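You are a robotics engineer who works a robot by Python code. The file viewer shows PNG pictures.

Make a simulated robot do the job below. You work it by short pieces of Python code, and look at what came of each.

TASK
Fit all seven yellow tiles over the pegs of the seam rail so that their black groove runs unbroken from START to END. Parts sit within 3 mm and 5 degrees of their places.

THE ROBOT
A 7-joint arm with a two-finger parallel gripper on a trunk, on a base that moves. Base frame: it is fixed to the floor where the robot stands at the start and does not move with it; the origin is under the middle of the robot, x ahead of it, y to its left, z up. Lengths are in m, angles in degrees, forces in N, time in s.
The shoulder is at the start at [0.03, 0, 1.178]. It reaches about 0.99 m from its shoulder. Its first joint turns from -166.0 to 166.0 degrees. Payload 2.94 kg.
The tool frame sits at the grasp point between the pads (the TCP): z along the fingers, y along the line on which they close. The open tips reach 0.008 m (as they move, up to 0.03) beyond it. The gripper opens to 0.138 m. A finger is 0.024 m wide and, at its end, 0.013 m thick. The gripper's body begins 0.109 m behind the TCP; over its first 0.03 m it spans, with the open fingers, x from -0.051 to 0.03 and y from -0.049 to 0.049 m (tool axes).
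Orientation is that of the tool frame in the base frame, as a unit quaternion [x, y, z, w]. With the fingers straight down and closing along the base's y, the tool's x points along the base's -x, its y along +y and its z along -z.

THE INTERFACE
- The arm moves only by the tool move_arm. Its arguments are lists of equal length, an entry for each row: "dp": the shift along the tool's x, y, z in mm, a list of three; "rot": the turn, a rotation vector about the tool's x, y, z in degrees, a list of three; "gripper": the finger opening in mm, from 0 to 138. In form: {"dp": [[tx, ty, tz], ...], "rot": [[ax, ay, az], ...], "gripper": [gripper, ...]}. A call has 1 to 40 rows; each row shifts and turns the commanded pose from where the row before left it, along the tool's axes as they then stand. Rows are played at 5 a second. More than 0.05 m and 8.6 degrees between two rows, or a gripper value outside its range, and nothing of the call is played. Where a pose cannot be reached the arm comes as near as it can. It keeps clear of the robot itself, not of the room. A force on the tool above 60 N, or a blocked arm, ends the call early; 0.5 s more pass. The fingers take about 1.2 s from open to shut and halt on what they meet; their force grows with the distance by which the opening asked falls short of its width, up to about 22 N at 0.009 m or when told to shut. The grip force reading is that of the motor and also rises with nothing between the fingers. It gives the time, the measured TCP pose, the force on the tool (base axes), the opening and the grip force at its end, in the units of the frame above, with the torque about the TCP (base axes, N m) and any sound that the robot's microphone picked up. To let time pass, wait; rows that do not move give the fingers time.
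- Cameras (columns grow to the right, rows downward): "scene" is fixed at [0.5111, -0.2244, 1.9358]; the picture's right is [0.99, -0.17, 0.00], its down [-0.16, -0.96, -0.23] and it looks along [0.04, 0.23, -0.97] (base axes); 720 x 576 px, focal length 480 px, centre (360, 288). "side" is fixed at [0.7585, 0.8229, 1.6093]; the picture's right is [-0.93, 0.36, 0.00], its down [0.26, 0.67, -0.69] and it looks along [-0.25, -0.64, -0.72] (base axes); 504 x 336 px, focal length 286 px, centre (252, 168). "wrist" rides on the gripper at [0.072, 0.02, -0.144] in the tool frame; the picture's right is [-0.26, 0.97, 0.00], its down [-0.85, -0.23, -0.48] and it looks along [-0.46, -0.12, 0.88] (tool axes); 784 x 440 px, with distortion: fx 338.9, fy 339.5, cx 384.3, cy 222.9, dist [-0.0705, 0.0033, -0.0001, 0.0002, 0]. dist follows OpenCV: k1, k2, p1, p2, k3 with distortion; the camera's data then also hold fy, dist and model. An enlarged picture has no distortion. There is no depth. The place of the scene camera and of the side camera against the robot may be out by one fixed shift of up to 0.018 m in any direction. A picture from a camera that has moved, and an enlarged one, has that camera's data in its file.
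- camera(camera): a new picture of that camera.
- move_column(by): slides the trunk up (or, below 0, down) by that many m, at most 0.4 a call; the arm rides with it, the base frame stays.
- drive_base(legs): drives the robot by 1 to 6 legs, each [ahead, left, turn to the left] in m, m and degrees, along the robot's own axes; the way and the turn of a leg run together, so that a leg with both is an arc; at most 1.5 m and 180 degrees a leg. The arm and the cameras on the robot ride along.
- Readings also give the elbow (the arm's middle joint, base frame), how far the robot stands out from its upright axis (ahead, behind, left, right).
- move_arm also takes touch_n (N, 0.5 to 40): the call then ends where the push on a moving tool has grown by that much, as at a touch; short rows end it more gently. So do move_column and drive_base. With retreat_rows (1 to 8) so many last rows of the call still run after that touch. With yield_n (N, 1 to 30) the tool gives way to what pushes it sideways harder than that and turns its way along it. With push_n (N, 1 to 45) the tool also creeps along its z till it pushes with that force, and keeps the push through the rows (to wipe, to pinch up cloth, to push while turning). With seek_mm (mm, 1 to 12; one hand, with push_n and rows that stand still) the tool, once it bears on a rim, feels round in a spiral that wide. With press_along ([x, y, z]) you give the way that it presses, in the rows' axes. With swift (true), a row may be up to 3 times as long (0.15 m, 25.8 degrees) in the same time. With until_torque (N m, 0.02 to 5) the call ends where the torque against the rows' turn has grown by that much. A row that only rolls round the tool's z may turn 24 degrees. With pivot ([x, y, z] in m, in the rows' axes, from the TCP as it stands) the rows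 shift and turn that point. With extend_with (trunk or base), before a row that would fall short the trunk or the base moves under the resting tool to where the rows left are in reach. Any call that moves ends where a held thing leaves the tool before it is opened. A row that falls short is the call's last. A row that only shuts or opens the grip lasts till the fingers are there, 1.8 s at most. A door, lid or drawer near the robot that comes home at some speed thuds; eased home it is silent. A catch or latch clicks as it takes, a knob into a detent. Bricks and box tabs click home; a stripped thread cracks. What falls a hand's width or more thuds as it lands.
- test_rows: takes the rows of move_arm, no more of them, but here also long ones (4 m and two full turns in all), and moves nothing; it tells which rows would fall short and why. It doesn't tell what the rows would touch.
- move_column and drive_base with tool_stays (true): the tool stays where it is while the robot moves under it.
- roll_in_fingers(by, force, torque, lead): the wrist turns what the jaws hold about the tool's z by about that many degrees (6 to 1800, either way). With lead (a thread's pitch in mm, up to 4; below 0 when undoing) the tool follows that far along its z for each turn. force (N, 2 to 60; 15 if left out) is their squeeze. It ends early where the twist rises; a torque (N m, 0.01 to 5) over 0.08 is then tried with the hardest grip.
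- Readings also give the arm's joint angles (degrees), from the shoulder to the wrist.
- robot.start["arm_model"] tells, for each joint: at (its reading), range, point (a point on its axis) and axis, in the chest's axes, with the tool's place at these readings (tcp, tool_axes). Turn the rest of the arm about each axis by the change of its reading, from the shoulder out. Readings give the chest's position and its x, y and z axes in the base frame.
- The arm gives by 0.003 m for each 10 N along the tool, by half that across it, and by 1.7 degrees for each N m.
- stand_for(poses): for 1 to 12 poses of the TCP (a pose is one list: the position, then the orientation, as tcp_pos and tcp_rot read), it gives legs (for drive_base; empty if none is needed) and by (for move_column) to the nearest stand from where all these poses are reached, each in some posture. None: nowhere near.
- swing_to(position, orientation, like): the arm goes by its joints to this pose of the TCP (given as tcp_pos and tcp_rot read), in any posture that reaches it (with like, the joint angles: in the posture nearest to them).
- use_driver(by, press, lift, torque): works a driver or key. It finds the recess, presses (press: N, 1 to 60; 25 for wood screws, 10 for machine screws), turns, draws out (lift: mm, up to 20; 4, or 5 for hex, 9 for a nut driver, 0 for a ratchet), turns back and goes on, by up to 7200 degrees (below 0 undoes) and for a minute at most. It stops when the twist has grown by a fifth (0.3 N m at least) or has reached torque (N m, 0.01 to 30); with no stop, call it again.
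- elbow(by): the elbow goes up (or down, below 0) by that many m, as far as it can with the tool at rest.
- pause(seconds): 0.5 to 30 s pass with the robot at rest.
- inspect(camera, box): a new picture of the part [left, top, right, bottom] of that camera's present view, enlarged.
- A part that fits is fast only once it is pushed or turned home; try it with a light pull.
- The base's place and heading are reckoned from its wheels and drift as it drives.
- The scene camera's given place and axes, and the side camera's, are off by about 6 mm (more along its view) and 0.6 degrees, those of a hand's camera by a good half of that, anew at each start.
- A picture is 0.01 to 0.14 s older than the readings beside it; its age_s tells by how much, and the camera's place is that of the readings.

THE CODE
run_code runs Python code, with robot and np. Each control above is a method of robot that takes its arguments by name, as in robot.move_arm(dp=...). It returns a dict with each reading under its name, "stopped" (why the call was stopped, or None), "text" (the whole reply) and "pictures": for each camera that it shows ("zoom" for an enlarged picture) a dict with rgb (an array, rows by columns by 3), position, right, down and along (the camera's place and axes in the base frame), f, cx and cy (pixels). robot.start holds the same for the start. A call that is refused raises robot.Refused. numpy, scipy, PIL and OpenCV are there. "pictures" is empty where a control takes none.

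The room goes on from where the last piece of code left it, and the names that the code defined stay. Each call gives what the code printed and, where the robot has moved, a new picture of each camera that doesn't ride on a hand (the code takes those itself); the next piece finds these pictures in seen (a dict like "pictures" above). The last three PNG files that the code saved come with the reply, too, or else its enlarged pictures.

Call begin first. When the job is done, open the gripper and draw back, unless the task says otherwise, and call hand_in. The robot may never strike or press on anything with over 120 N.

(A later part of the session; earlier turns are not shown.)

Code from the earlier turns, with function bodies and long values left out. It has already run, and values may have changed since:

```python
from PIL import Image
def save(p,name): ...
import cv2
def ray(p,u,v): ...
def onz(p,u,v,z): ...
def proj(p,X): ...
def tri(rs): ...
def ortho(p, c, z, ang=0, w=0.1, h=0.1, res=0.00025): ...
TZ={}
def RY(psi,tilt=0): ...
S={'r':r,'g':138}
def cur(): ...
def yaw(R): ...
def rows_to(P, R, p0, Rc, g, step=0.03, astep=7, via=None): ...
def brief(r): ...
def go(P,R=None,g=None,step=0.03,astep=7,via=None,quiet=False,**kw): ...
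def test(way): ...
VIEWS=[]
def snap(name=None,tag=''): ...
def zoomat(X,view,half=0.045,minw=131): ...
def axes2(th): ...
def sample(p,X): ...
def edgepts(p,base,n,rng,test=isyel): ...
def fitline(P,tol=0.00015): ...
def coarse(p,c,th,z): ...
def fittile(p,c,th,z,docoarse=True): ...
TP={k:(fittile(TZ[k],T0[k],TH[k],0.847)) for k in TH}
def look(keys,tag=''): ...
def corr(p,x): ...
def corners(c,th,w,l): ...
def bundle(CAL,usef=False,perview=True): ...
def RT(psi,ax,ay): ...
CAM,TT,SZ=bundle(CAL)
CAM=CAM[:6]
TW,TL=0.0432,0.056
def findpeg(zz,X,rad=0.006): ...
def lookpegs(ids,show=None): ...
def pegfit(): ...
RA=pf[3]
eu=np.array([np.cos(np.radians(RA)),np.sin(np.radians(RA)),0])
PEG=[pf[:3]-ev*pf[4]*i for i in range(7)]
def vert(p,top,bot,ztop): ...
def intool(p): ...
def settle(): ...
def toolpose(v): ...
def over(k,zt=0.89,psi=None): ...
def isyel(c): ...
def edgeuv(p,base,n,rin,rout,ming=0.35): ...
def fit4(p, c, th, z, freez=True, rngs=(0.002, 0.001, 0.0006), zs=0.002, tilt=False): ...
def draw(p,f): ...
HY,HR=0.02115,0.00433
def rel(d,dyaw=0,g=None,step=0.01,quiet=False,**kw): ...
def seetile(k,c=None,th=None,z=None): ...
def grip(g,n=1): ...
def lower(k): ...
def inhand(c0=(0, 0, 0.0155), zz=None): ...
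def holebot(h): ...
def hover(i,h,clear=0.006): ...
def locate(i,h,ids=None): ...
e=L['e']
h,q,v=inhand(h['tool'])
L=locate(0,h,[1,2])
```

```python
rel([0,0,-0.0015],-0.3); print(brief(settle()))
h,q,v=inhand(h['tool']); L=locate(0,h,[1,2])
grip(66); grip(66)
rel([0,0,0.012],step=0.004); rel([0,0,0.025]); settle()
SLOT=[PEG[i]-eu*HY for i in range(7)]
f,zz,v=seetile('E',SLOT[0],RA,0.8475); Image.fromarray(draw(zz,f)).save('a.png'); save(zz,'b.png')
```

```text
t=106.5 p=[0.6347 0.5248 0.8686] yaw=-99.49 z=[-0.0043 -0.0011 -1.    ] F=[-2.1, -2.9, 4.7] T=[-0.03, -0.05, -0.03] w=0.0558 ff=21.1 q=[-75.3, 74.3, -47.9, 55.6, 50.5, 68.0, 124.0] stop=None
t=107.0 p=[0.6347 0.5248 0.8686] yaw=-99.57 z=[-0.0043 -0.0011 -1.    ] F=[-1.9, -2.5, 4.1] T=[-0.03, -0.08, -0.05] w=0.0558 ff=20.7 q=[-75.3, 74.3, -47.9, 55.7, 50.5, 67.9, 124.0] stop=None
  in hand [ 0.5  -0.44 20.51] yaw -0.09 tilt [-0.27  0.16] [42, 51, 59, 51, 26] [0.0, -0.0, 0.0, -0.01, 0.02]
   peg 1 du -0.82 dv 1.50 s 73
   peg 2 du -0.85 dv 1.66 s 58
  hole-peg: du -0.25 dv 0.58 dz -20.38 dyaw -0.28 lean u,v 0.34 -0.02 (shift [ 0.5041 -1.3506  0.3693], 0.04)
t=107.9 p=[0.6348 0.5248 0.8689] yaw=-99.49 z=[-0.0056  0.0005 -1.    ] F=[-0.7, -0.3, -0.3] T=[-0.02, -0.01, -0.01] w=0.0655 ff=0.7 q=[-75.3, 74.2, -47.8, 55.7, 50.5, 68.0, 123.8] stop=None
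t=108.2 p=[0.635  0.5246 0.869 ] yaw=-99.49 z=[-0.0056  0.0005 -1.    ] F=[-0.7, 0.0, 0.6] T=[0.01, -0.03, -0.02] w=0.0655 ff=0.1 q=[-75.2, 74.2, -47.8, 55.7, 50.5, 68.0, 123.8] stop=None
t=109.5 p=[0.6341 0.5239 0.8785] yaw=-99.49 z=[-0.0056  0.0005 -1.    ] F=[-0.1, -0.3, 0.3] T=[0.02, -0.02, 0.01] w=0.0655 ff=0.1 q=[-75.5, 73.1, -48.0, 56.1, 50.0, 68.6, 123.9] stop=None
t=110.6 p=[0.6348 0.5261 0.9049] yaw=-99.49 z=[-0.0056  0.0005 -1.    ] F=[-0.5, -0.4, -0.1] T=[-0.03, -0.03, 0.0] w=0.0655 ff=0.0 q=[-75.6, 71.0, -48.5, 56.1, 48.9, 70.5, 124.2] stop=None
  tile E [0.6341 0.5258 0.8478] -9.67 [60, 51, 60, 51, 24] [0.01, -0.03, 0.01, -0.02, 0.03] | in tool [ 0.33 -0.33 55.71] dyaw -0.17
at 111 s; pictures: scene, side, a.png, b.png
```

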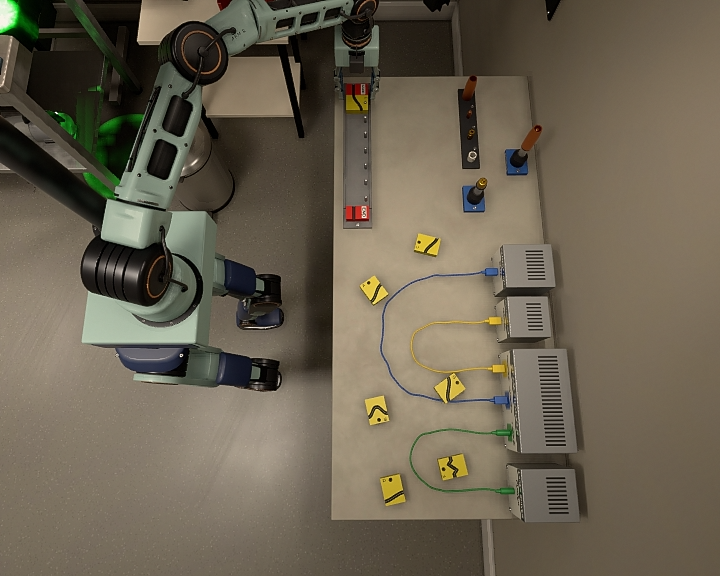

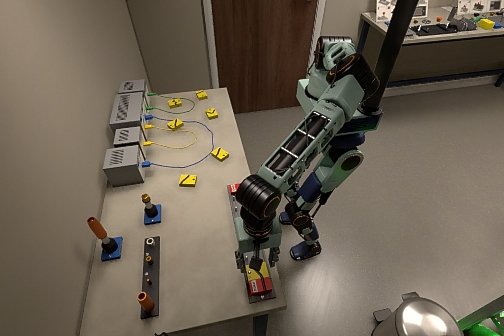

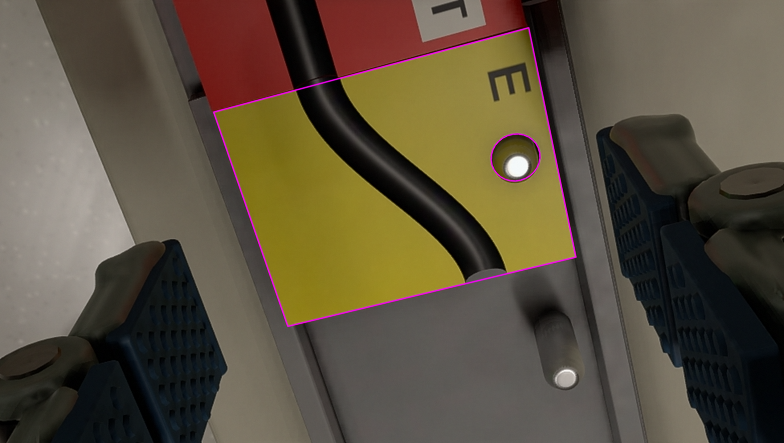

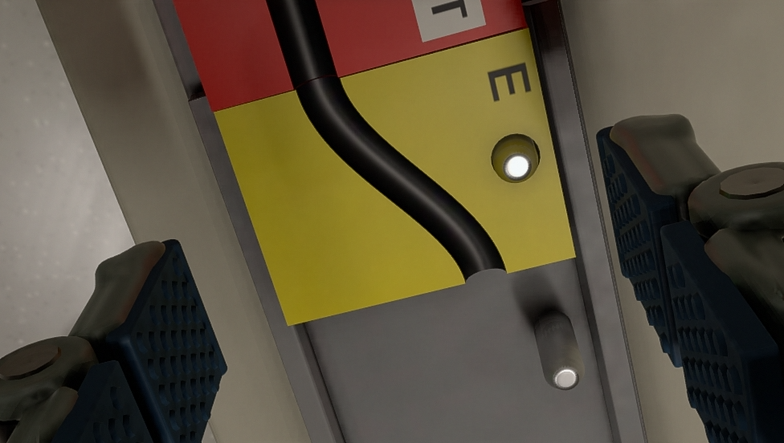

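```python
f,zz,v=over('B'); f,zz,v=lower('B'); Image.fromarray(draw(zz,f)).save('a.png')
```

```text
t=119.4 p=[ 0.5498 -0.245   0.8884] yaw=-177.48 z=[ 0.0019  0.004  -1.    ] F=[-0.1, 0.3, -0.4] T=[0.02, -0.02, 0.01] w=0.0685 ff=0.1 q=[-13.9, 59.5, -59.6, 106.9, 64.4, 55.9, 91.4] stop=None
  tile B [ 0.5507 -0.2453  0.8397] -87.25 [60, 50, 60, 51, 40] [-0.0, -0.01, 0.0, -0.01, -0.0] | in tool [ 1.64 -1.67 48.48] dyaw 0.22
  tile B [ 0.5507 -0.2453  0.8397] -87.25 [60, 50, 60, 51, 40] [-0.01, -0.01, 0.01, -0.01, -0.0] | in tool [ 1.64 -1.67 48.48] dyaw 0.22
  tile B [ 0.5513 -0.2452  0.8399] -87.25 [57, 33, 60, 51, 40] [-0.0, -0.02, 0.01, -0.01, -0.01] | in tool [-0.25  0.96 28.01] dyaw 0.22
t=122.7 p=[ 0.551  -0.2433  0.8559] yaw=-177.02 z=[ 0.0019  0.004  -1.    ] F=[0.7, 0.5, 0.0] T=[0.05, 0.01, 0.01] w=0.0685 ff=0.1 q=[-12.3, 62.0, -56.2, 106.6, 67.3, 53.0, 89.6] stop=None
  tile B [ 0.5505 -0.2455  0.8396] -87.32 [43, 32, 60, 51, 40] [-0.0, -0.02, 0.01, -0.01, -0.0] | in tool [ 0.87  0.3  16.53] dyaw -0.29
at 123 s; pictures: scene, side, a.png
```

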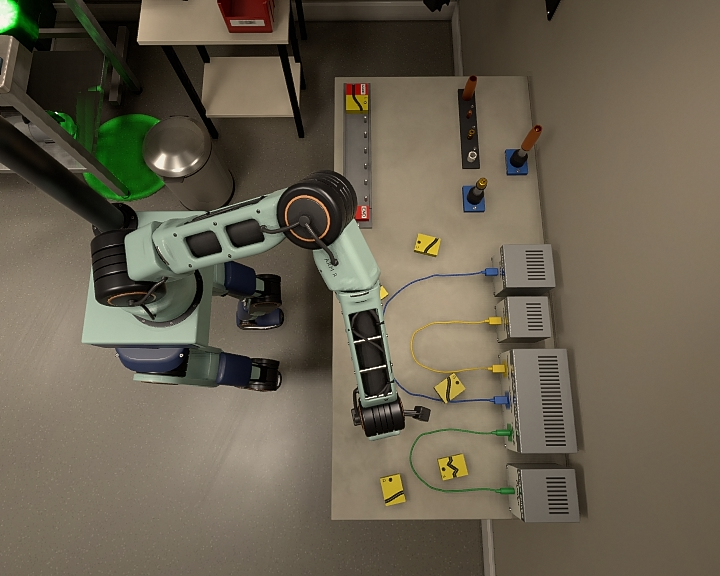

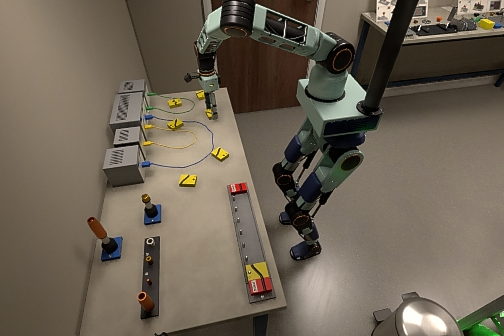

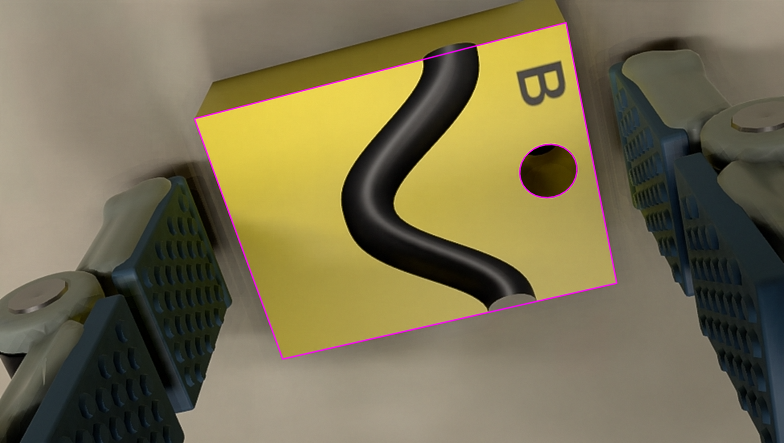

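```python
rel([0,0,-0.002],quiet=True)
grip(58); grip(46); grip(46,2)
h,q,v=inhand()
rel([0,0,0.012],step=0.004,quiet=True); settle(); h,q,v=inhand(h['tool'])
S['r']=robot.pause(seconds=3); h,q,v=inhand(h['tool'])
rel([0,0,0.04],quiet=True); settle(); h,q,v=inhand(h['tool'])
p,R=cur(); go([0.55,-0.12,0.91],RY(-140),step=0.015,astep=4); settle(); h,q,v=inhand(h['tool'])
Image.fromarray(draw(q,h)).save('a.png')
```

```text
t=123.8 p=[ 0.5503 -0.2438  0.8546] yaw=-177.02 z=[ 0.0019  0.004  -1.    ] F=[-0.1, 0.0, 0.2] T=[0.01, -0.01, -0.01] w=0.0586 ff=0.0 q=[-12.1, 62.3, -55.9, 106.4, 67.5, 52.8, 89.6] stop=None
t=124.6 p=[ 0.5503 -0.2438  0.8547] yaw=-177.02 z=[ 0.0019  0.004  -1.    ] F=[0.5, 0.3, 0.7] T=[-0.02, -0.01, 0.03] w=0.0559 ff=19.1 q=[-12.1, 62.3, -55.9, 106.4, 67.6, 52.8, 89.6] stop=None
t=125.1 p=[ 0.5503 -0.2438  0.8547] yaw=-177.02 z=[ 0.0019  0.004  -1.    ] F=[0.1, 1.2, 0.3] T=[0.02, -0.01, 0.0] w=0.0559 ff=19.8 q=[-12.1, 62.3, -55.9, 106.4, 67.5, 52.8, 89.6] stop=None
  in hand [ 0.36 -0.51 13.83] yaw -0.2 tilt [0.26 0.04] [39, 30, 59, 51, 38] [-0.01, -0.0, -0.0, 0.0, -0.0]
  in hand [ 0.36 -0.5  13.83] yaw -0.2 tilt [0.26 0.09] [39, 29, 58, 51, 34] [-0.01, 0.0, -0.01, -0.0, 0.0]
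  in hand [ 0.36 -0.5  13.83] yaw -0.2 tilt [0.24 0.08] [39, 30, 58, 51, 30] [-0.01, 0.0, -0.01, 0.0, -0.01]
  in hand [ 0.36 -0.49 13.85] yaw -0.2 tilt [0.2  0.08] [39, 27, 58, 51, 37] [-0.0, -0.0, -0.01, -0.0, 0.01]
t=134.1 p=[ 0.5516 -0.1189  0.9104] yaw=-140.01 z=[-0.0031 -0.0032 -1.    ] F=[0.2, 0.2, -0.3] T=[-0.06, -0.01, 0.0] w=0.0559 ff=20.1 q=[-31.5, 47.3, -57.6, 120.5, 58.1, 46.8, 67.5] stop=None
  in hand [ 0.34 -0.49 13.93] yaw -0.27 tilt [-0.01 -0.01] [60, 41, 36, 51, 40] [-0.01, -0.0, 0.01, -0.0, 0.01]
at 135 s; pictures: scene, side, a.png
```

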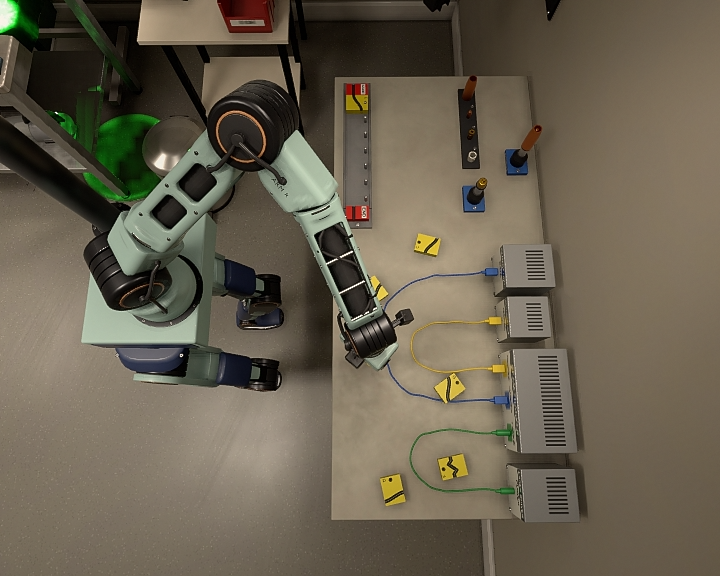

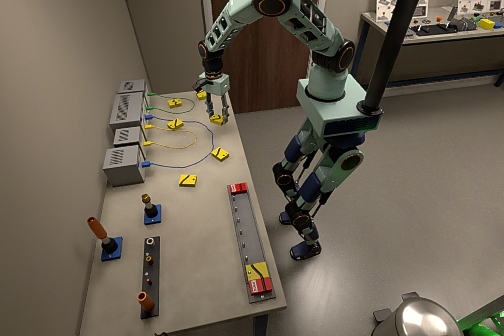

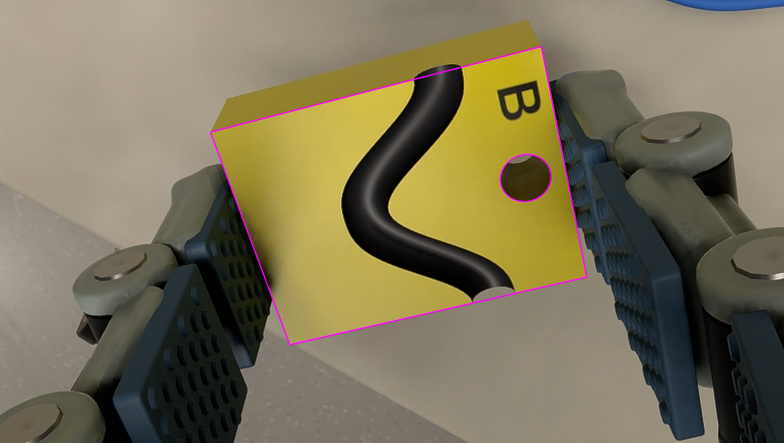

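```python
def carry(i,h,zc=0.91):
    p,R=cur(); psi=RA-90-(h['th']-90); Rg=RY(psi); P=PEG[i]-Rg@holebot(h); P[2]=zc
    y0=yaw(R); y0=y0-360 if y0>140 else y0
    n=int(np.ceil(max(np.linalg.norm(P-p)/0.22,abs(psi-y0)/70)))
    for j in range(1,n+1):
        y1=y0+(psi-y0)*j/n; yc=yaw(cur()[1]); via=(y1-yc+180)%360-180
        r=go(p+(P-p)*j/n,RY(y1),via=via,step=0.012,astep=3.5,quiet=True); settle(); h,q,v=inhand(h['tool'])
        if r['stopped'] or h['tool'][2]>0.019: print('CHECK',brief(S['r'])); return h,False
    print(brief(S['r'])); return h,True
def align(i,h,clear=0.003):
    ids=[j for j in(i-1,i+1,i+2) if 0<=j<7]
    if i==6: ids=[5]
    for it,cl in enumerate((0.010,clear,clear,clear)):
        L=locate(i,h,ids); e=L['e']
        if it>=2 and np.hypot(*e[:2])<0.0005 and abs(L['dyaw'])<0.35: break
        rel([-e[0],-e[1],cl-e[2]],-L['dyaw'],step=0.004,quiet=True); settle(); h,q,v=inhand(h['tool'])
    else: L=locate(i,h,ids)
    print(brief(S['r'])); return h,L
h,ok=carry(1,h)
if ok:
    h,L=align(1,h); save(L['v'],'a.png'); Image.fromarray(np.hstack(L['ims'])).save('b.png')
```

```text
in hand [ 0.35 -0.49 13.91] yaw -0.23 tilt [0.1  0.09] [58, 45, 45, 51, 39] [-0.01, -0.0, 0.01, 0.0, 0.0]
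  in hand [ 0.35 -0.5  13.92] yaw -0.18 tilt [ 0.26 -0.08] [60, 47, 37, 51, 39] [0.0, 0.01, 0.01, -0.01, -0.0]
  in hand [ 0.37 -0.51 13.9 ] yaw -0.16 tilt [0.29 0.02] [60, 51, 58, 51, 39] [-0.01, 0.0, -0.0, -0.0, -0.0]
t=147.5 p=[0.6268 0.4795 0.9105] yaw=-98.92 z=[ 0.0015  0.0013 -1.    ] F=[0.6, -0.1, 0.4] T=[-0.03, -0.02, 0.01] w=0.0559 ff=20.2 q=[-78.2, 64.7, -48.0, 70.5, 48.0, 64.5, 116.8] stop=None
   peg 0 du 0.28 dv 0.41 s 107
   peg 2 du 6.91 dv -1.88 s 14
   peg 3 du 0.10 dv 0.84 s 81
  hole-peg: du -1.84 dv -0.74 dz 27.44 dyaw 0.33 lean u,v -0.42 -0.02 (shift [-0.375  -0.3088  0.5471], 0.07)
  in hand [ 0.36 -0.51 13.88] yaw -0.17 tilt [0.3 0. ] [48, 51, 58, 51, 40] [-0.01, 0.0, -0.0, -0.0, 0.0]
   peg 0 du -0.76 dv 0.35 s 32
   peg 2 du -0.13 dv 1.10 s 88
   peg 3 du -0.17 dv 1.19 s 70
  hole-peg: du 0.21 dv 0.52 dz 9.64 dyaw -0.21 lean u,v -0.44 0.07 (shift [-0.0888 -0.9569  0.2363], 0.03)
  in hand [ 0.37 -0.5  13.9 ] yaw -0.19 tilt [ 0.25 -0.02] [58, 51, 58, 51, 40] [-0.01, -0.0, -0.0, 0.0, -0.0]
   peg 0 du -0.89 dv 0.47 s 31
   peg 2 du -0.06 dv 1.49 s 91
   peg 3 du -0.07 dv 1.70 s 70
  hole-peg: du 0.48 dv -0.80 dz 2.65 dyaw 0.28 lean u,v -0.33 0.12 (shift [-0.1473 -1.2199  0.4391], 0.00)
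  in hand [ 0.35 -0.51 13.9 ] yaw -0.2 tilt [ 0.23 -0.02] [53, 51, 58, 51, 40] [-0.01, 0.0, -0.0, 0.0, 0.01]
   peg 0 du 4.37 dv -1.42 s 24
   peg 2 du -0.64 dv 1.80 s 89
   peg 3 du -0.63 dv 1.85 s 73
  hole-peg: du -0.56 dv -0.35 dz 3.49 dyaw -0.19 lean u,v -0.35 0.10 (shift [ 0.3294 -1.7284  0.2186], 0.01)
  in hand [ 0.36 -0.5  13.89] yaw -0.19 tilt [ 0.24 -0.02] [53, 51, 58, 51, 40] [-0.01, 0.0, -0.0, 0.0, 0.0]
   peg 0 du -0.84 dv 0.33 s 38
   peg 2 du 0.08 dv 0.94 s 88
   peg 3 du 0.09 dv 1.14 s 65
  hole-peg: du 0.45 dv 0.41 dz 2.16 dyaw -0.19 lean u,v -0.33 0.02 (shift [-0.1797 -0.706   0.372 ], -0.01)
t=152.4 p=[0.6278 0.4812 0.884 ] yaw=-99.33 z=[ 0.0015  0.0013 -1.    ] F=[0.2, 0.4, -0.1] T=[0.01, -0.03, 0.01] w=0.0559 ff=19.6 q=[-77.2, 67.1, -46.7, 69.5, 48.8, 62.7, 117.2] stop=None
at 152 s; pictures: scene, side, a.png, b.png
```

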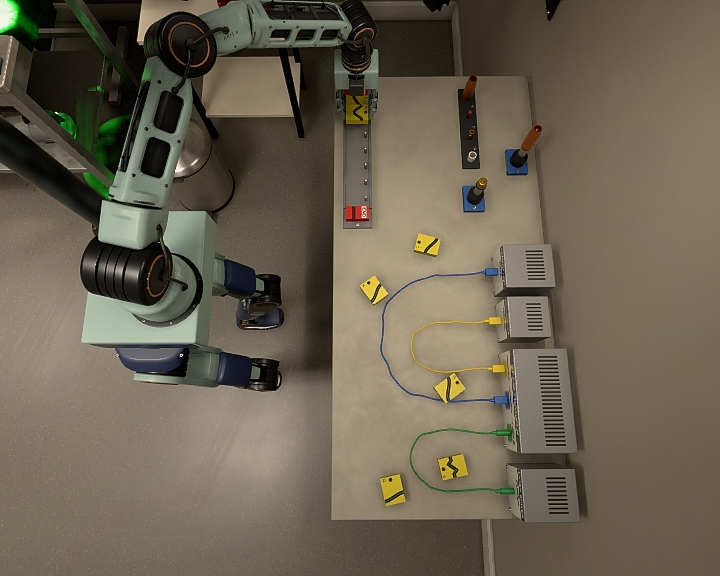

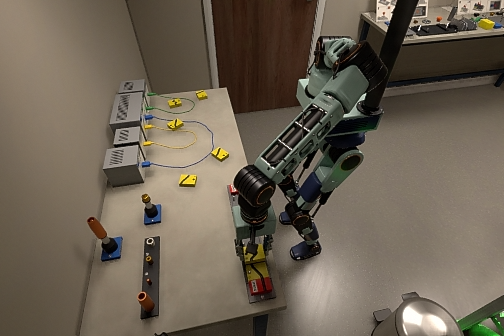

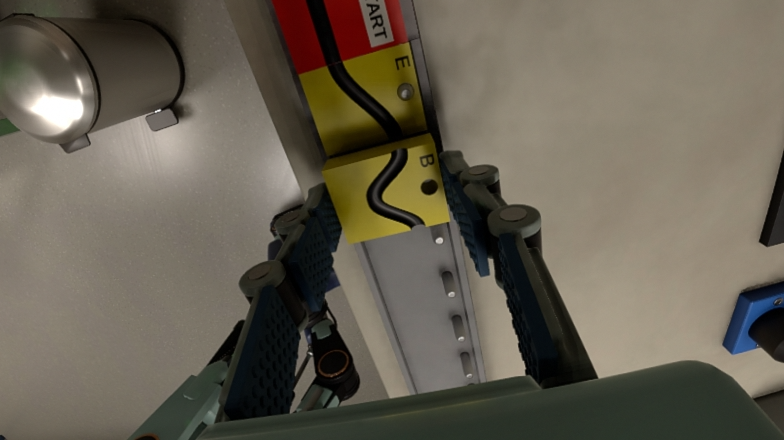

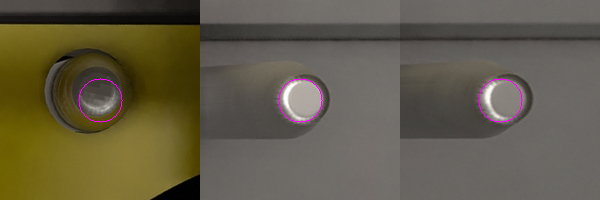

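```python
def insert(i,h,L):
    ids=[j for j in(i-1,i+1,i+2) if 0<=j<7]
    e=L['e']; r=rel([-e[0]*0.5,-e[1]*0.5,-e[2]-0.009],step=0.0015,touch_n=6); print(brief(settle()))
    h,q,v=inhand(h['tool']); L=locate(i,h,ids)
    if not r['stopped']:
        r=rel([0,0,-L['e'][2]-0.024],step=0.0015,touch_n=6); print(brief(settle()))
        h,q,v=inhand(h['tool']); L=locate(i,h,ids)
    Image.fromarray(draw(q,h)).save('a.png'); return h,L
h,L=insert(1,h,L)
```

```text
t=154.3 p=[0.6278 0.481  0.8738] yaw=-99.41 z=[ 0.0013 -0.0015 -1.    ] F=[0.0, -1.5, 0.3] T=[-0.04, 0.03, -0.02] w=0.0559 ff=19.4 q=[-76.9, 68.1, -46.2, 69.2, 49.0, 62.1, 117.3] stop=None
t=154.8 p=[0.6278 0.481  0.8738] yaw=-99.41 z=[ 0.0013 -0.0015 -1.    ] F=[-1.1, -2.5, -1.3] T=[-0.06, -0.01, -0.06] w=0.0559 ff=19.7 q=[-76.9, 68.1, -46.2, 69.2, 49.0, 62.1, 117.3] stop=None
  in hand [ 0.37 -0.5  13.86] yaw -0.17 tilt [ 0.27 -0.05] [44, 51, 58, 49, 39] [-0.01, -0.0, -0.01, -0.0, -0.0]
   peg 0 du -1.50 dv 1.05 s 36
   peg 2 du -0.61 dv 1.59 s 80
   peg 3 du -0.62 dv 1.78 s 62
  hole-peg: du 0.32 dv 0.30 dz -7.98 dyaw -0.22 lean u,v -0.31 0.20 (shift [ 0.3242 -1.3968  0.4147], 0.02)
t=157.8 p=[0.6268 0.4811 0.8618] yaw=-99.33 z=[ 0.0015  0.0013 -1.    ] F=[-0.8, -1.5, 0.7] T=[0.07, 0.03, -0.05] w=0.0559 ff=20.3 q=[-76.6, 69.0, -45.3, 69.3, 49.5, 60.7, 117.0] stop=stopped in row 11: the force on the tool changed by as much as was asked; the commanded pose now lies on the row's line, as far along as the tool got
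t=158.3 p=[0.6268 0.4811 0.8618] yaw=-99.33 z=[ 0.0015  0.0013 -1.    ] F=[0.7, -0.5, 0.0] T=[0.05, 0.04, 0.01] w=0.0559 ff=19.8 q=[-76.6, 69.0, -45.3, 69.3, 49.4, 60.8, 117.0] stop=None
  in hand [ 0.4  -0.49 13.84] yaw -0.2 tilt [ 0.19 -0.05] [41, 51, 59, 51, 29] [-0.01, -0.0, -0.0, -0.0, 0.01]
   peg 0 du -0.85 dv 0.71 s 28
   peg 2 du 0.02 dv 2.62 s 71
   peg 3 du 0.02 dv 3.50 s 55
  hole-peg: du -0.34 dv -0.27 dz -21.12 dyaw -0.19 lean u,v -0.29 -0.05 (shift [-0.2605 -1.2703  1.8879], -0.02)
at 158 s; pictures: scene, side, a.png
```

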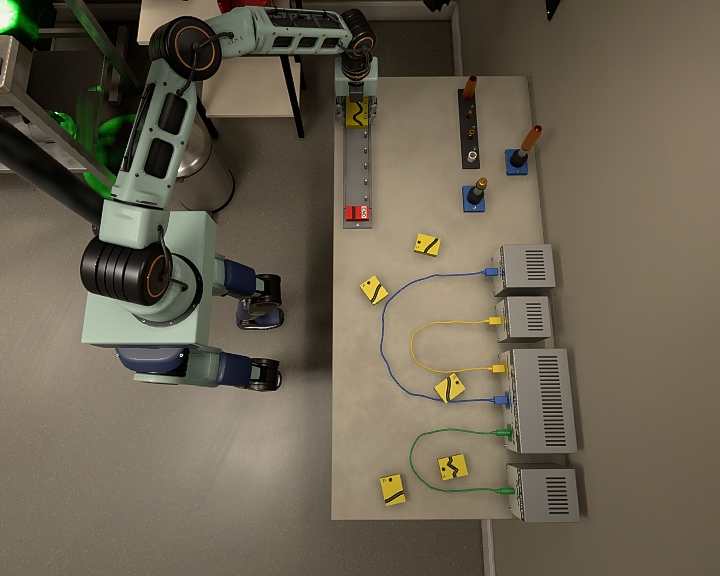

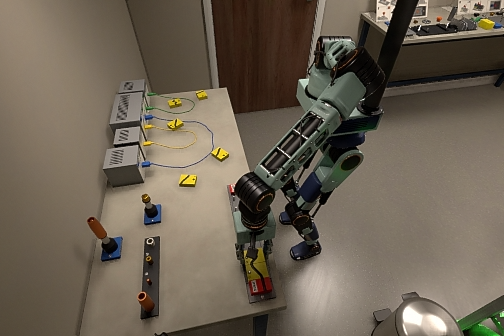

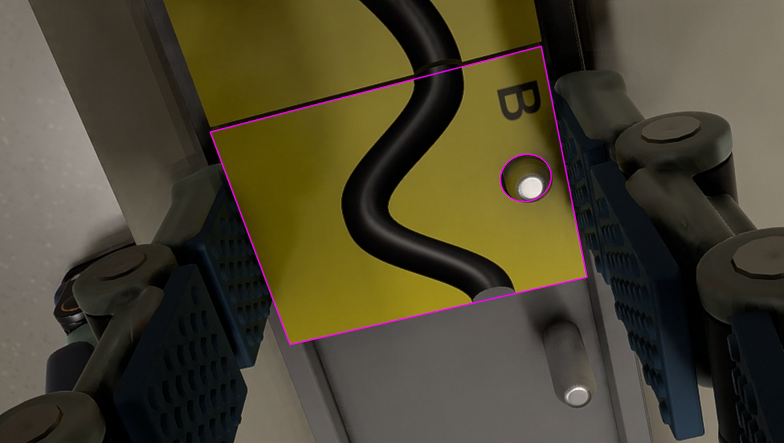

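```python
def release(i,k):
    grip(66); grip(66)
    rel([0,0,0.014],step=0.004,quiet=True); rel([0,0,0.028],quiet=True); settle()
    f,zz,v=seetile(k,SLOT[i],RA,0.848); save(v,'a.png')
    if i>0: seetile(ORDER[i-1],SLOT[i-1],RA,0.848)
    return f,zz,v
ORDER='EBGAFCD'
release(1,'B')
f,zz,v=over('G'); save(v,'b.png'); Image.fromarray(draw(zz,f)).save('c.png')
```

```text
t=158.9 p=[0.6258 0.4821 0.861 ] yaw=-98.92 z=[ 0.  0. -1.] F=[0.0, 0.3, -0.9] T=[-0.01, -0.01, -0.01] w=0.0667 ff=0.0 q=[-76.6, 69.0, -45.1, 69.3, 49.4, 60.6, 116.4] stop=None
t=159.2 p=[0.6259 0.4821 0.861 ] yaw=-98.92 z=[ 0.0028 -0.0002 -1.    ] F=[0.9, 1.1, 0.5] T=[-0.01, -0.02, 0.01] w=0.0667 ff=0.1 q=[-76.6, 69.0, -45.2, 69.3, 49.4, 60.6, 116.5] stop=None
  tile B [0.6265 0.4813 0.847 ] -9.4 [60, 51, 60, 51, 28] [0.0, -0.02, 0.01, -0.01, 0.0] | in tool [-0.78  0.03 55.08] dyaw -0.4
  tile E [0.6342 0.5247 0.8471] -9.79 [60, 51, 60, 51, 37] [0.0, -0.02, 0.0, 0.01, 0.03] | in tool [43.33  0.88 55.07] dyaw -0.79
t=169.8 p=[ 0.721  -0.2225  0.8912] yaw=-64.42 z=[-0.0017  0.0011 -1.    ] F=[-0.1, 0.0, -0.2] T=[0.01, -0.02, 0.03] w=0.0683 ff=0.1 q=[-4.7, 62.2, -39.7, 73.4, 41.3, 58.8, 14.1] stop=None
  tile G [ 0.7199 -0.2254  0.8386] 25.52 [60, 51, 60, 51, 40] [0.0, -0.01, 0.02, -0.02, 0.01] | in tool [-1.89  0.61 51.38] dyaw 0.0
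at 170 s; pictures: scene, side, a.png, b.png, c.png
```

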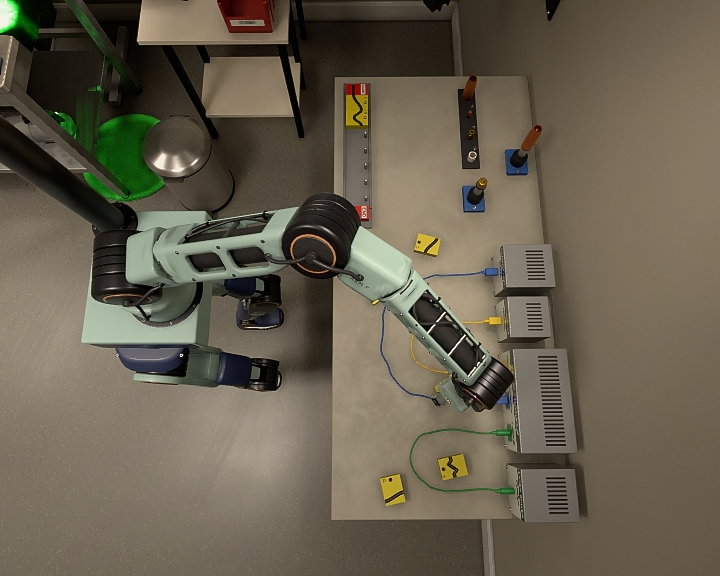

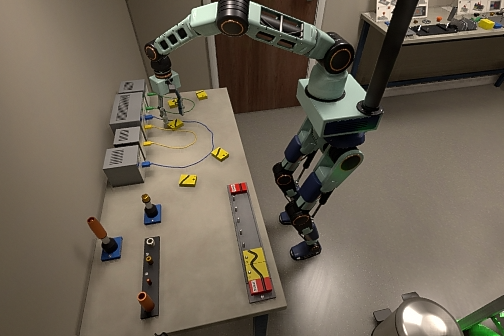

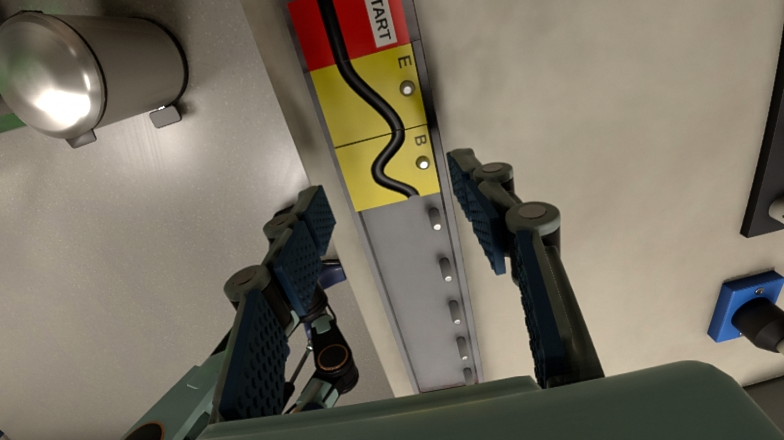

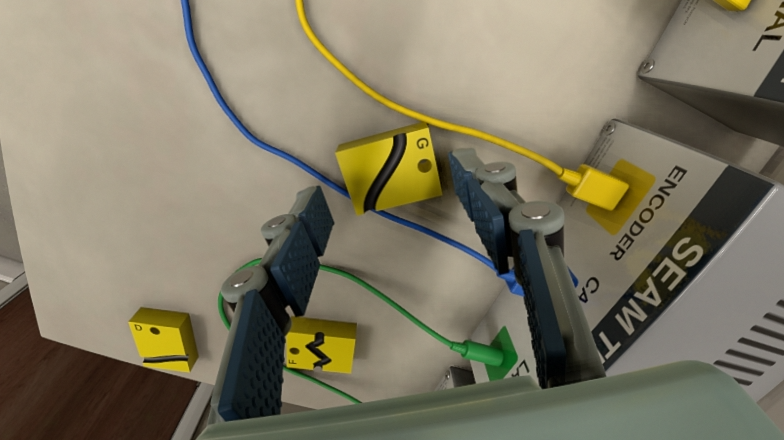

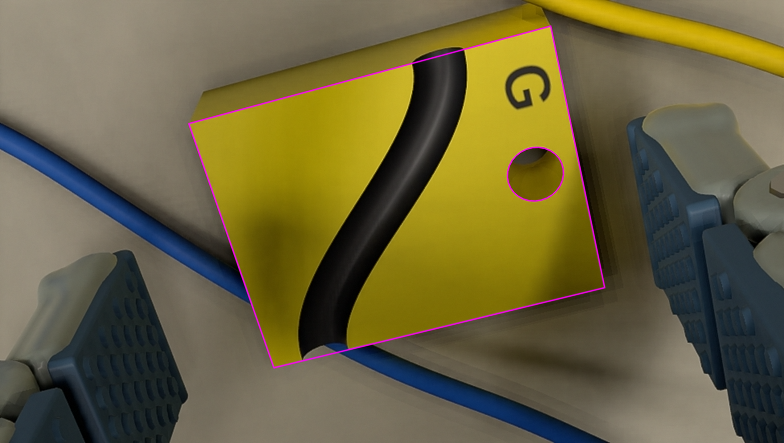

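```python
def footprint(k,views,z=0.825,op=0.068,shift=0):
    c=TT[k][:3].copy(); th=TT[k][3]; ims=[]
    for p,dc in views:
        im=ortho(p,c+dc,z,th-90,0.16,0.16,0.0003).copy(); n=im.shape[0]
        px=lambda x,y:(int(round((n-1)/2+x/0.0003)),int(round((n-1)/2-y/0.0003)))
        cv2.rectangle(im,px(-TW/2,TL/2),px(TW/2,-TL/2),(255,0,255),1)
        for s in(1,-1): cv2.rectangle(im,px(shift-0.012,s*op/2),px(shift+0.012,s*(op/2+0.013)),(255,0,0),1)
        ims.append(im)
    return np.hstack(ims)
vg=corr(VIEWS[-1],CAM)
zg=corr(dict(robot.inspect(camera='wrist',box=[230,70,600,278])['pictures']['zoom']),CAM)
Image.fromarray(footprint('G',[(zg,np.zeros(3)),(corr(VIEWS[0],CAM),np.zeros(3)),(TZ['G'],TP['G']['c']-TT['G'][:3])])).save('a.png')
save(zg,'b.png')
```

```text
at 170 s; pictures: a.png, b.png
```

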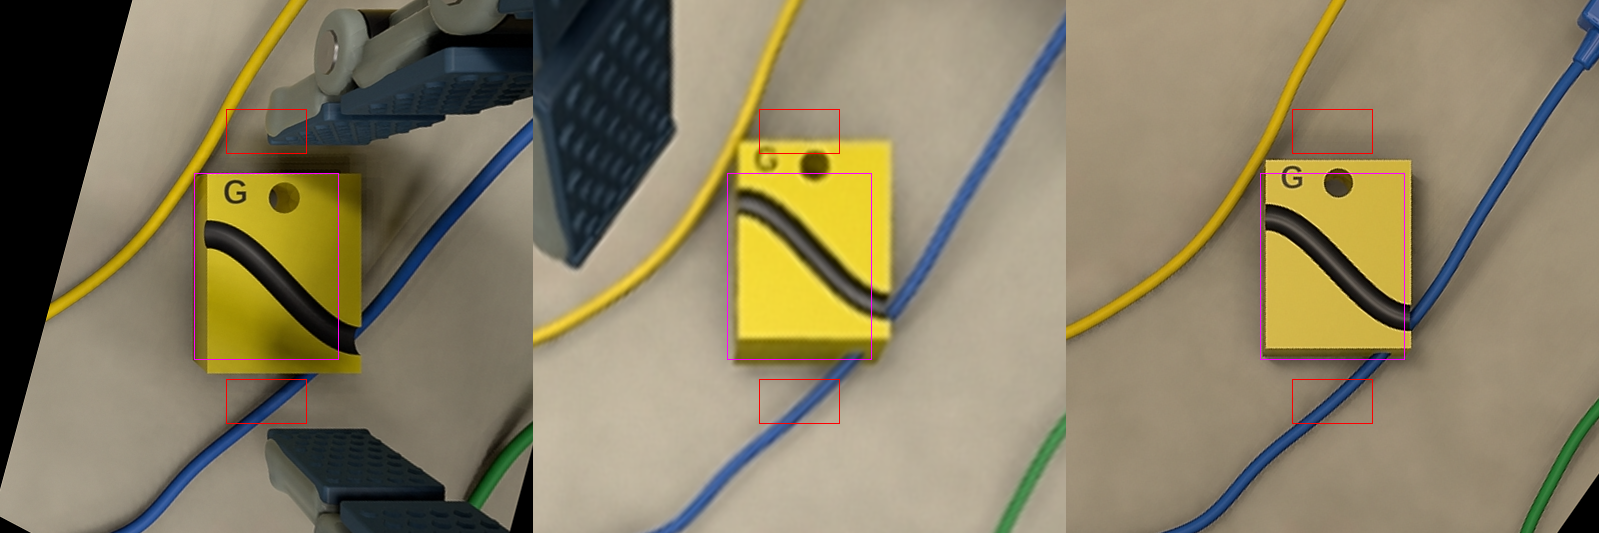

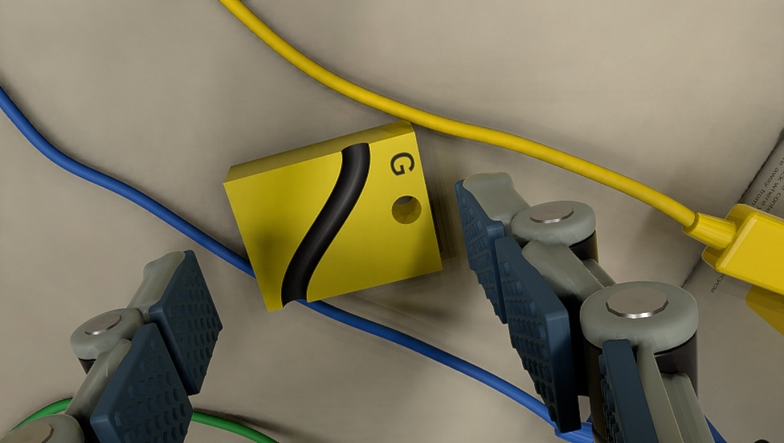

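```python
f,zz,v=lower('G'); Image.fromarray(draw(zz,f)).save('a.png'); save(v,'b.png')
```

```text
tile G [ 0.7199 -0.2254  0.8386] 25.52 [60, 51, 60, 51, 40] [0.0, -0.01, 0.02, -0.02, 0.01] | in tool [-1.89  0.61 51.38] dyaw 0.01
  tile G [ 0.7206 -0.2244  0.8393] 25.46 [60, 51, 59, 51, 40] [0.0, -0.02, 0.02, -0.02, 0.02] | in tool [-0.7  -0.52 26.75] dyaw -0.0
t=172.9 p=[ 0.7218 -0.2239  0.8561] yaw=-64.42 z=[-0.0017  0.0011 -1.    ] F=[-0.5, 0.1, -0.3] T=[0.01, 0.0, 0.02] w=0.0683 ff=0.0 q=[-3.5, 65.6, -37.8, 72.2, 42.3, 56.1, 13.8] stop=None
  tile G [ 0.7205 -0.2242  0.8388] 25.44 [60, 51, 60, 51, 40] [0.01, -0.02, 0.03, -0.02, 0.02] | in tool [ 0.15  0.12 16.32] dyaw 0.01
at 173 s; pictures: scene, side, a.png, b.png
```

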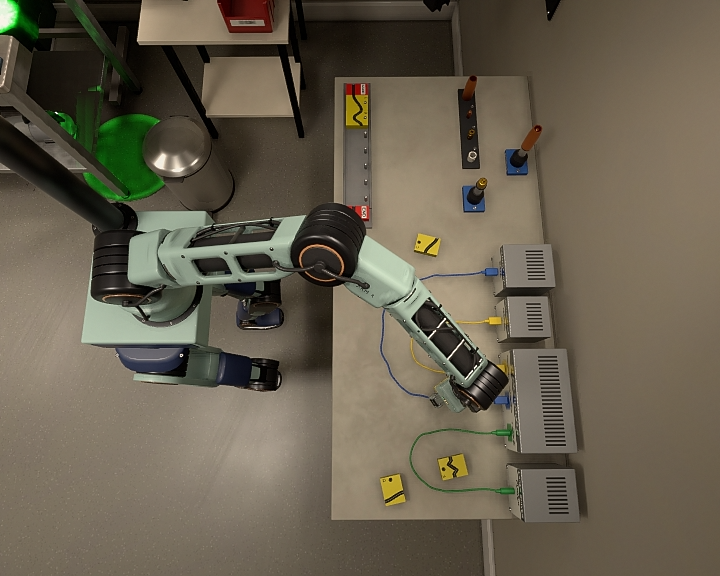

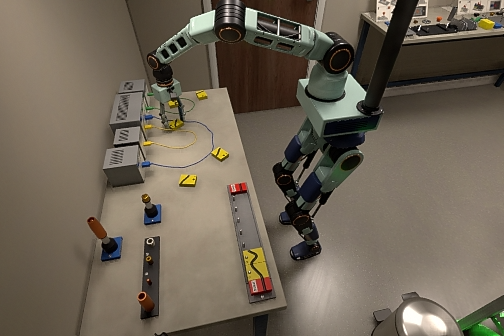

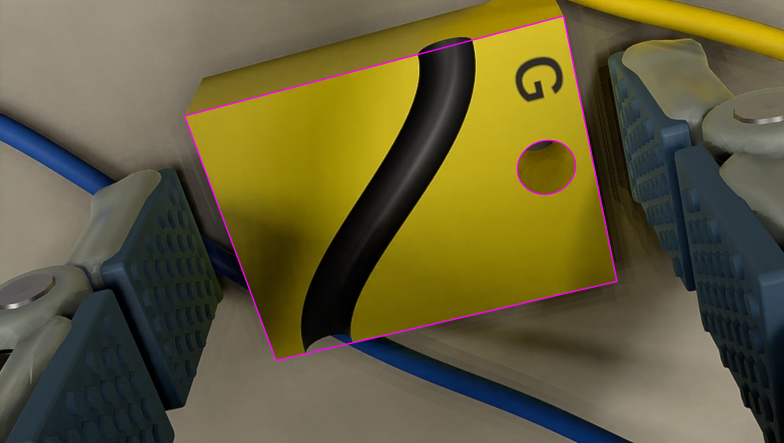

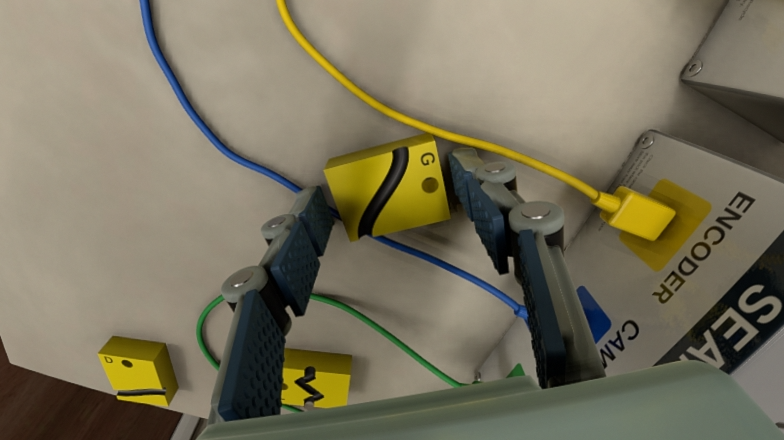

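```python
def take(f,depth=0.0148):
    dz=f['tool'][2]-depth
    if abs(dz)>0.0005: rel([0,0,-dz],quiet=True)
    grip(58); grip(46); grip(46,2)
    h,q,v=inhand()
    rel([0,0,0.012],step=0.003,quiet=True); rel([0,0,0.042],step=0.007,quiet=True); print(brief(settle())); h,q,v=inhand(h['tool'])
    save(v,'a.png'); return h
h=take(f,0.0153)
```

```text
t=174.3 p=[ 0.7212 -0.2254  0.8561] yaw=-64.42 z=[-0.0017  0.0011 -1.    ] F=[-0.1, 0.0, -0.3] T=[-0.01, 0.0, -0.04] w=0.0584 ff=0.0 q=[-3.4, 65.7, -37.8, 72.1, 42.4, 56.1, 13.8] stop=None
t=174.9 p=[ 0.7212 -0.2254  0.8562] yaw=-64.42 z=[-0.0017  0.0011 -1.    ] F=[0.1, -0.3, 0.4] T=[0.03, 0.02, 0.02] w=0.056 ff=19.8 q=[-3.4, 65.7, -37.8, 72.1, 42.3, 56.1, 13.8] stop=None
t=175.4 p=[ 0.7212 -0.2254  0.8562] yaw=-64.42 z=[-0.0017  0.0011 -1.    ] F=[-0.3, -0.5, -0.4] T=[0.02, 0.0, 0.0] w=0.056 ff=19.8 q=[-3.4, 65.7, -37.8, 72.1, 42.3, 56.1, 13.8] stop=None
  in hand [ 0.26 -0.47 15.32] yaw -0.08 tilt [0.12 0.09] [60, 51, 45, 51, 37] [-0.01, 0.0, 0.0, 0.0, 0.01]
t=179.1 p=[ 0.7213 -0.2254  0.9076] yaw=-64.42 z=[-0.0017  0.0011 -1.    ] F=[0.0, 0.3, -0.4] T=[-0.02, 0.01, 0.01] w=0.056 ff=20.0 q=[-4.3, 60.7, -39.4, 72.8, 39.7, 60.2, 15.0] stop=None
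  in hand [ 0.27 -0.49 15.35] yaw -0.11 tilt [0.08 0.2 ] [60, 49, 44, 51, 39] [-0.02, -0.0, 0.01, 0.0, 0.01]
at 179 s; pictures: scene, side, a.png
```

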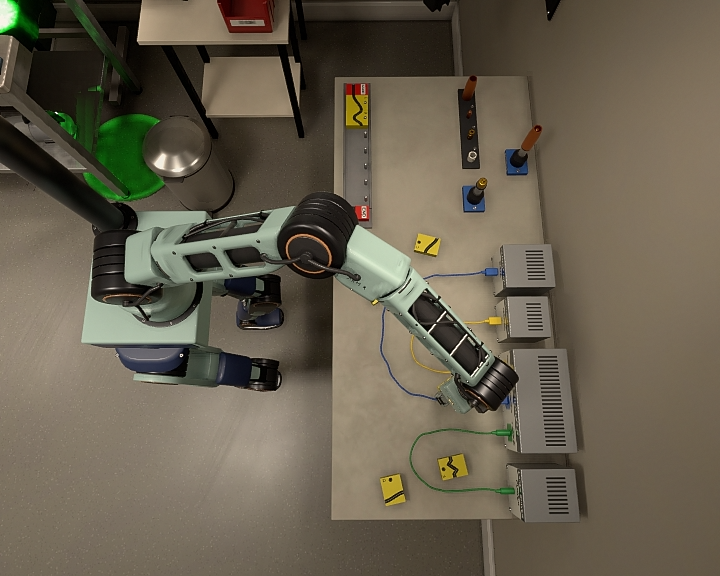

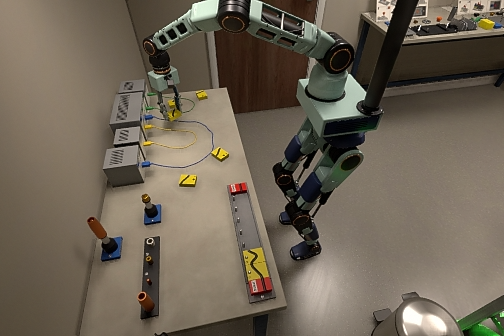

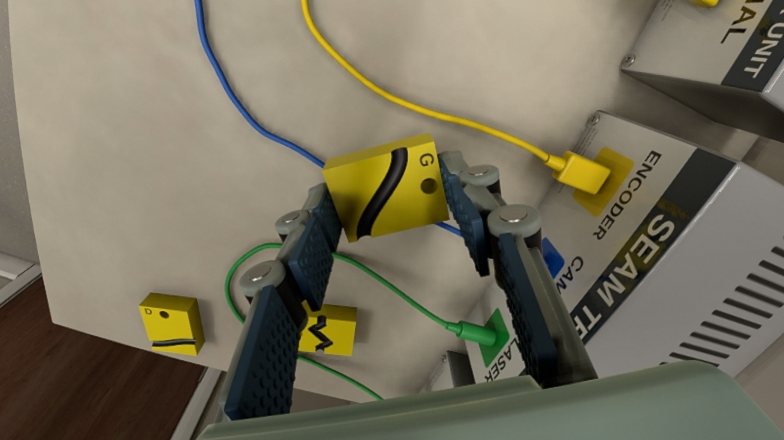

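```python
h,ok=carry(2,h)
if ok:
    h,L=align(2,h); save(L['v'],'a.png'); Image.fromarray(np.hstack(L['ims'])).save('b.png')
```

```text
in hand [ 0.24 -0.47 15.41] yaw -0.12 tilt [-0.02  0.14] [46, 51, 58, 46, 37] [-0.01, 0.0, 0.01, -0.0, 0.02]
  in hand [ 0.24 -0.46 15.35] yaw -0.12 tilt [-0.04  0.23] [58, 51, 59, 51, 39] [-0.01, -0.0, 0.01, -0.01, 0.02]
  in hand [ 0.25 -0.46 15.37] yaw -0.15 tilt [-0.15  0.13] [59, 51, 58, 51, 40] [-0.01, 0.0, 0.01, -0.01, 0.02]
  in hand [ 0.32 -0.48 15.27] yaw -0.02 tilt [0.21 0.13] [59, 51, 58, 51, 39] [-0.01, 0.0, 0.01, -0.0, -0.0]
t=193.9 p=[0.6217 0.4378 0.9118] yaw=-99.17 z=[-0.0043 -0.0011 -1.    ] F=[-0.6, -0.3, -0.3] T=[0.0, 0.01, -0.05] w=0.056 ff=19.5 q=[-78.0, 60.6, -47.6, 79.4, 47.4, 61.1, 111.5] stop=None
   peg 1 du -0.11 dv 0.36 s 23
   peg 3 du 5.65 dv -0.80 s 11
   peg 4 du -1.09 dv 0.32 s 82
  hole-peg: du 1.77 dv 1.30 dz 28.62 dyaw 0.25 lean u,v 0.01 0.00 (shift [ 0.7877 -0.4011  0.0618], 0.09)
  in hand [ 0.28 -0.48 15.34] yaw -0.07 tilt [0.1  0.08] [60, 51, 58, 51, 40] [-0.01, 0.0, 0.02, -0.0, 0.0]
   peg 1 du -1.09 dv 0.03 s 35
   peg 3 du -0.35 dv 0.52 s 95
   peg 4 du -0.40 dv 0.50 s 76
  hole-peg: du 0.02 dv -1.13 dz 9.48 dyaw -0.34 lean u,v 0.12 0.07 (shift [ 0.1783 -0.5355  0.0231], 0.04)
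  in hand [ 0.29 -0.47 15.32] yaw -0.09 tilt [0.07 0.06] [60, 51, 58, 51, 40] [-0.01, 0.0, 0.02, -0.0, 0.0]
   peg 1 du -1.46 dv 0.28 s 52
   peg 3 du -0.88 dv 0.81 s 96
   peg 4 du -0.98 dv 1.03 s 75
  hole-peg: du 1.52 dv 0.27 dz 3.06 dyaw -0.21 lean u,v 0.21 0.04 (shift [ 1.4466 -0.4064  0.9522], -0.25)
  in hand [ 0.28 -0.48 15.35] yaw -0.11 tilt [0.04 0.05] [60, 51, 58, 51, 40] [-0.01, 0.0, 0.02, 0.0, 0.0]
   peg 1 du -2.94 dv 0.57 s 30
   peg 3 du -2.18 dv 1.58 s 91
   peg 4 du -2.26 dv 1.90 s 71
  hole-peg: du -0.90 dv -0.21 dz 2.27 dyaw 0.11 lean u,v 0.21 0.11 (shift [ 1.7234 -1.5268  0.6211], 0.11)
  in hand [ 0.28 -0.48 15.35] yaw -0.11 tilt [0.03 0.04] [60, 51, 58, 51, 40] [-0.01, 0.0, 0.02, -0.0, 0.0]
   peg 1 du -2.97 dv 0.59 s 31
   peg 3 du -2.24 dv 1.59 s 90
   peg 4 du -2.31 dv 1.89 s 76
  hole-peg: du -0.83 dv -0.24 dz 2.23 dyaw 0.11 lean u,v 0.21 0.12 (shift [ 1.779  -1.5614  0.5887], 0.11)
t=198.8 p=[0.6194 0.4386 0.8868] yaw=-99.17 z=[-0.0059 -0.0024 -1.    ] F=[-1.0, -0.4, -0.3] T=[-0.01, 0.02, -0.01] w=0.056 ff=19.4 q=[-77.5, 62.5, -45.9, 79.8, 48.4, 58.6, 111.0] stop=None
at 199 s; pictures: scene, side, a.png, b.png
```

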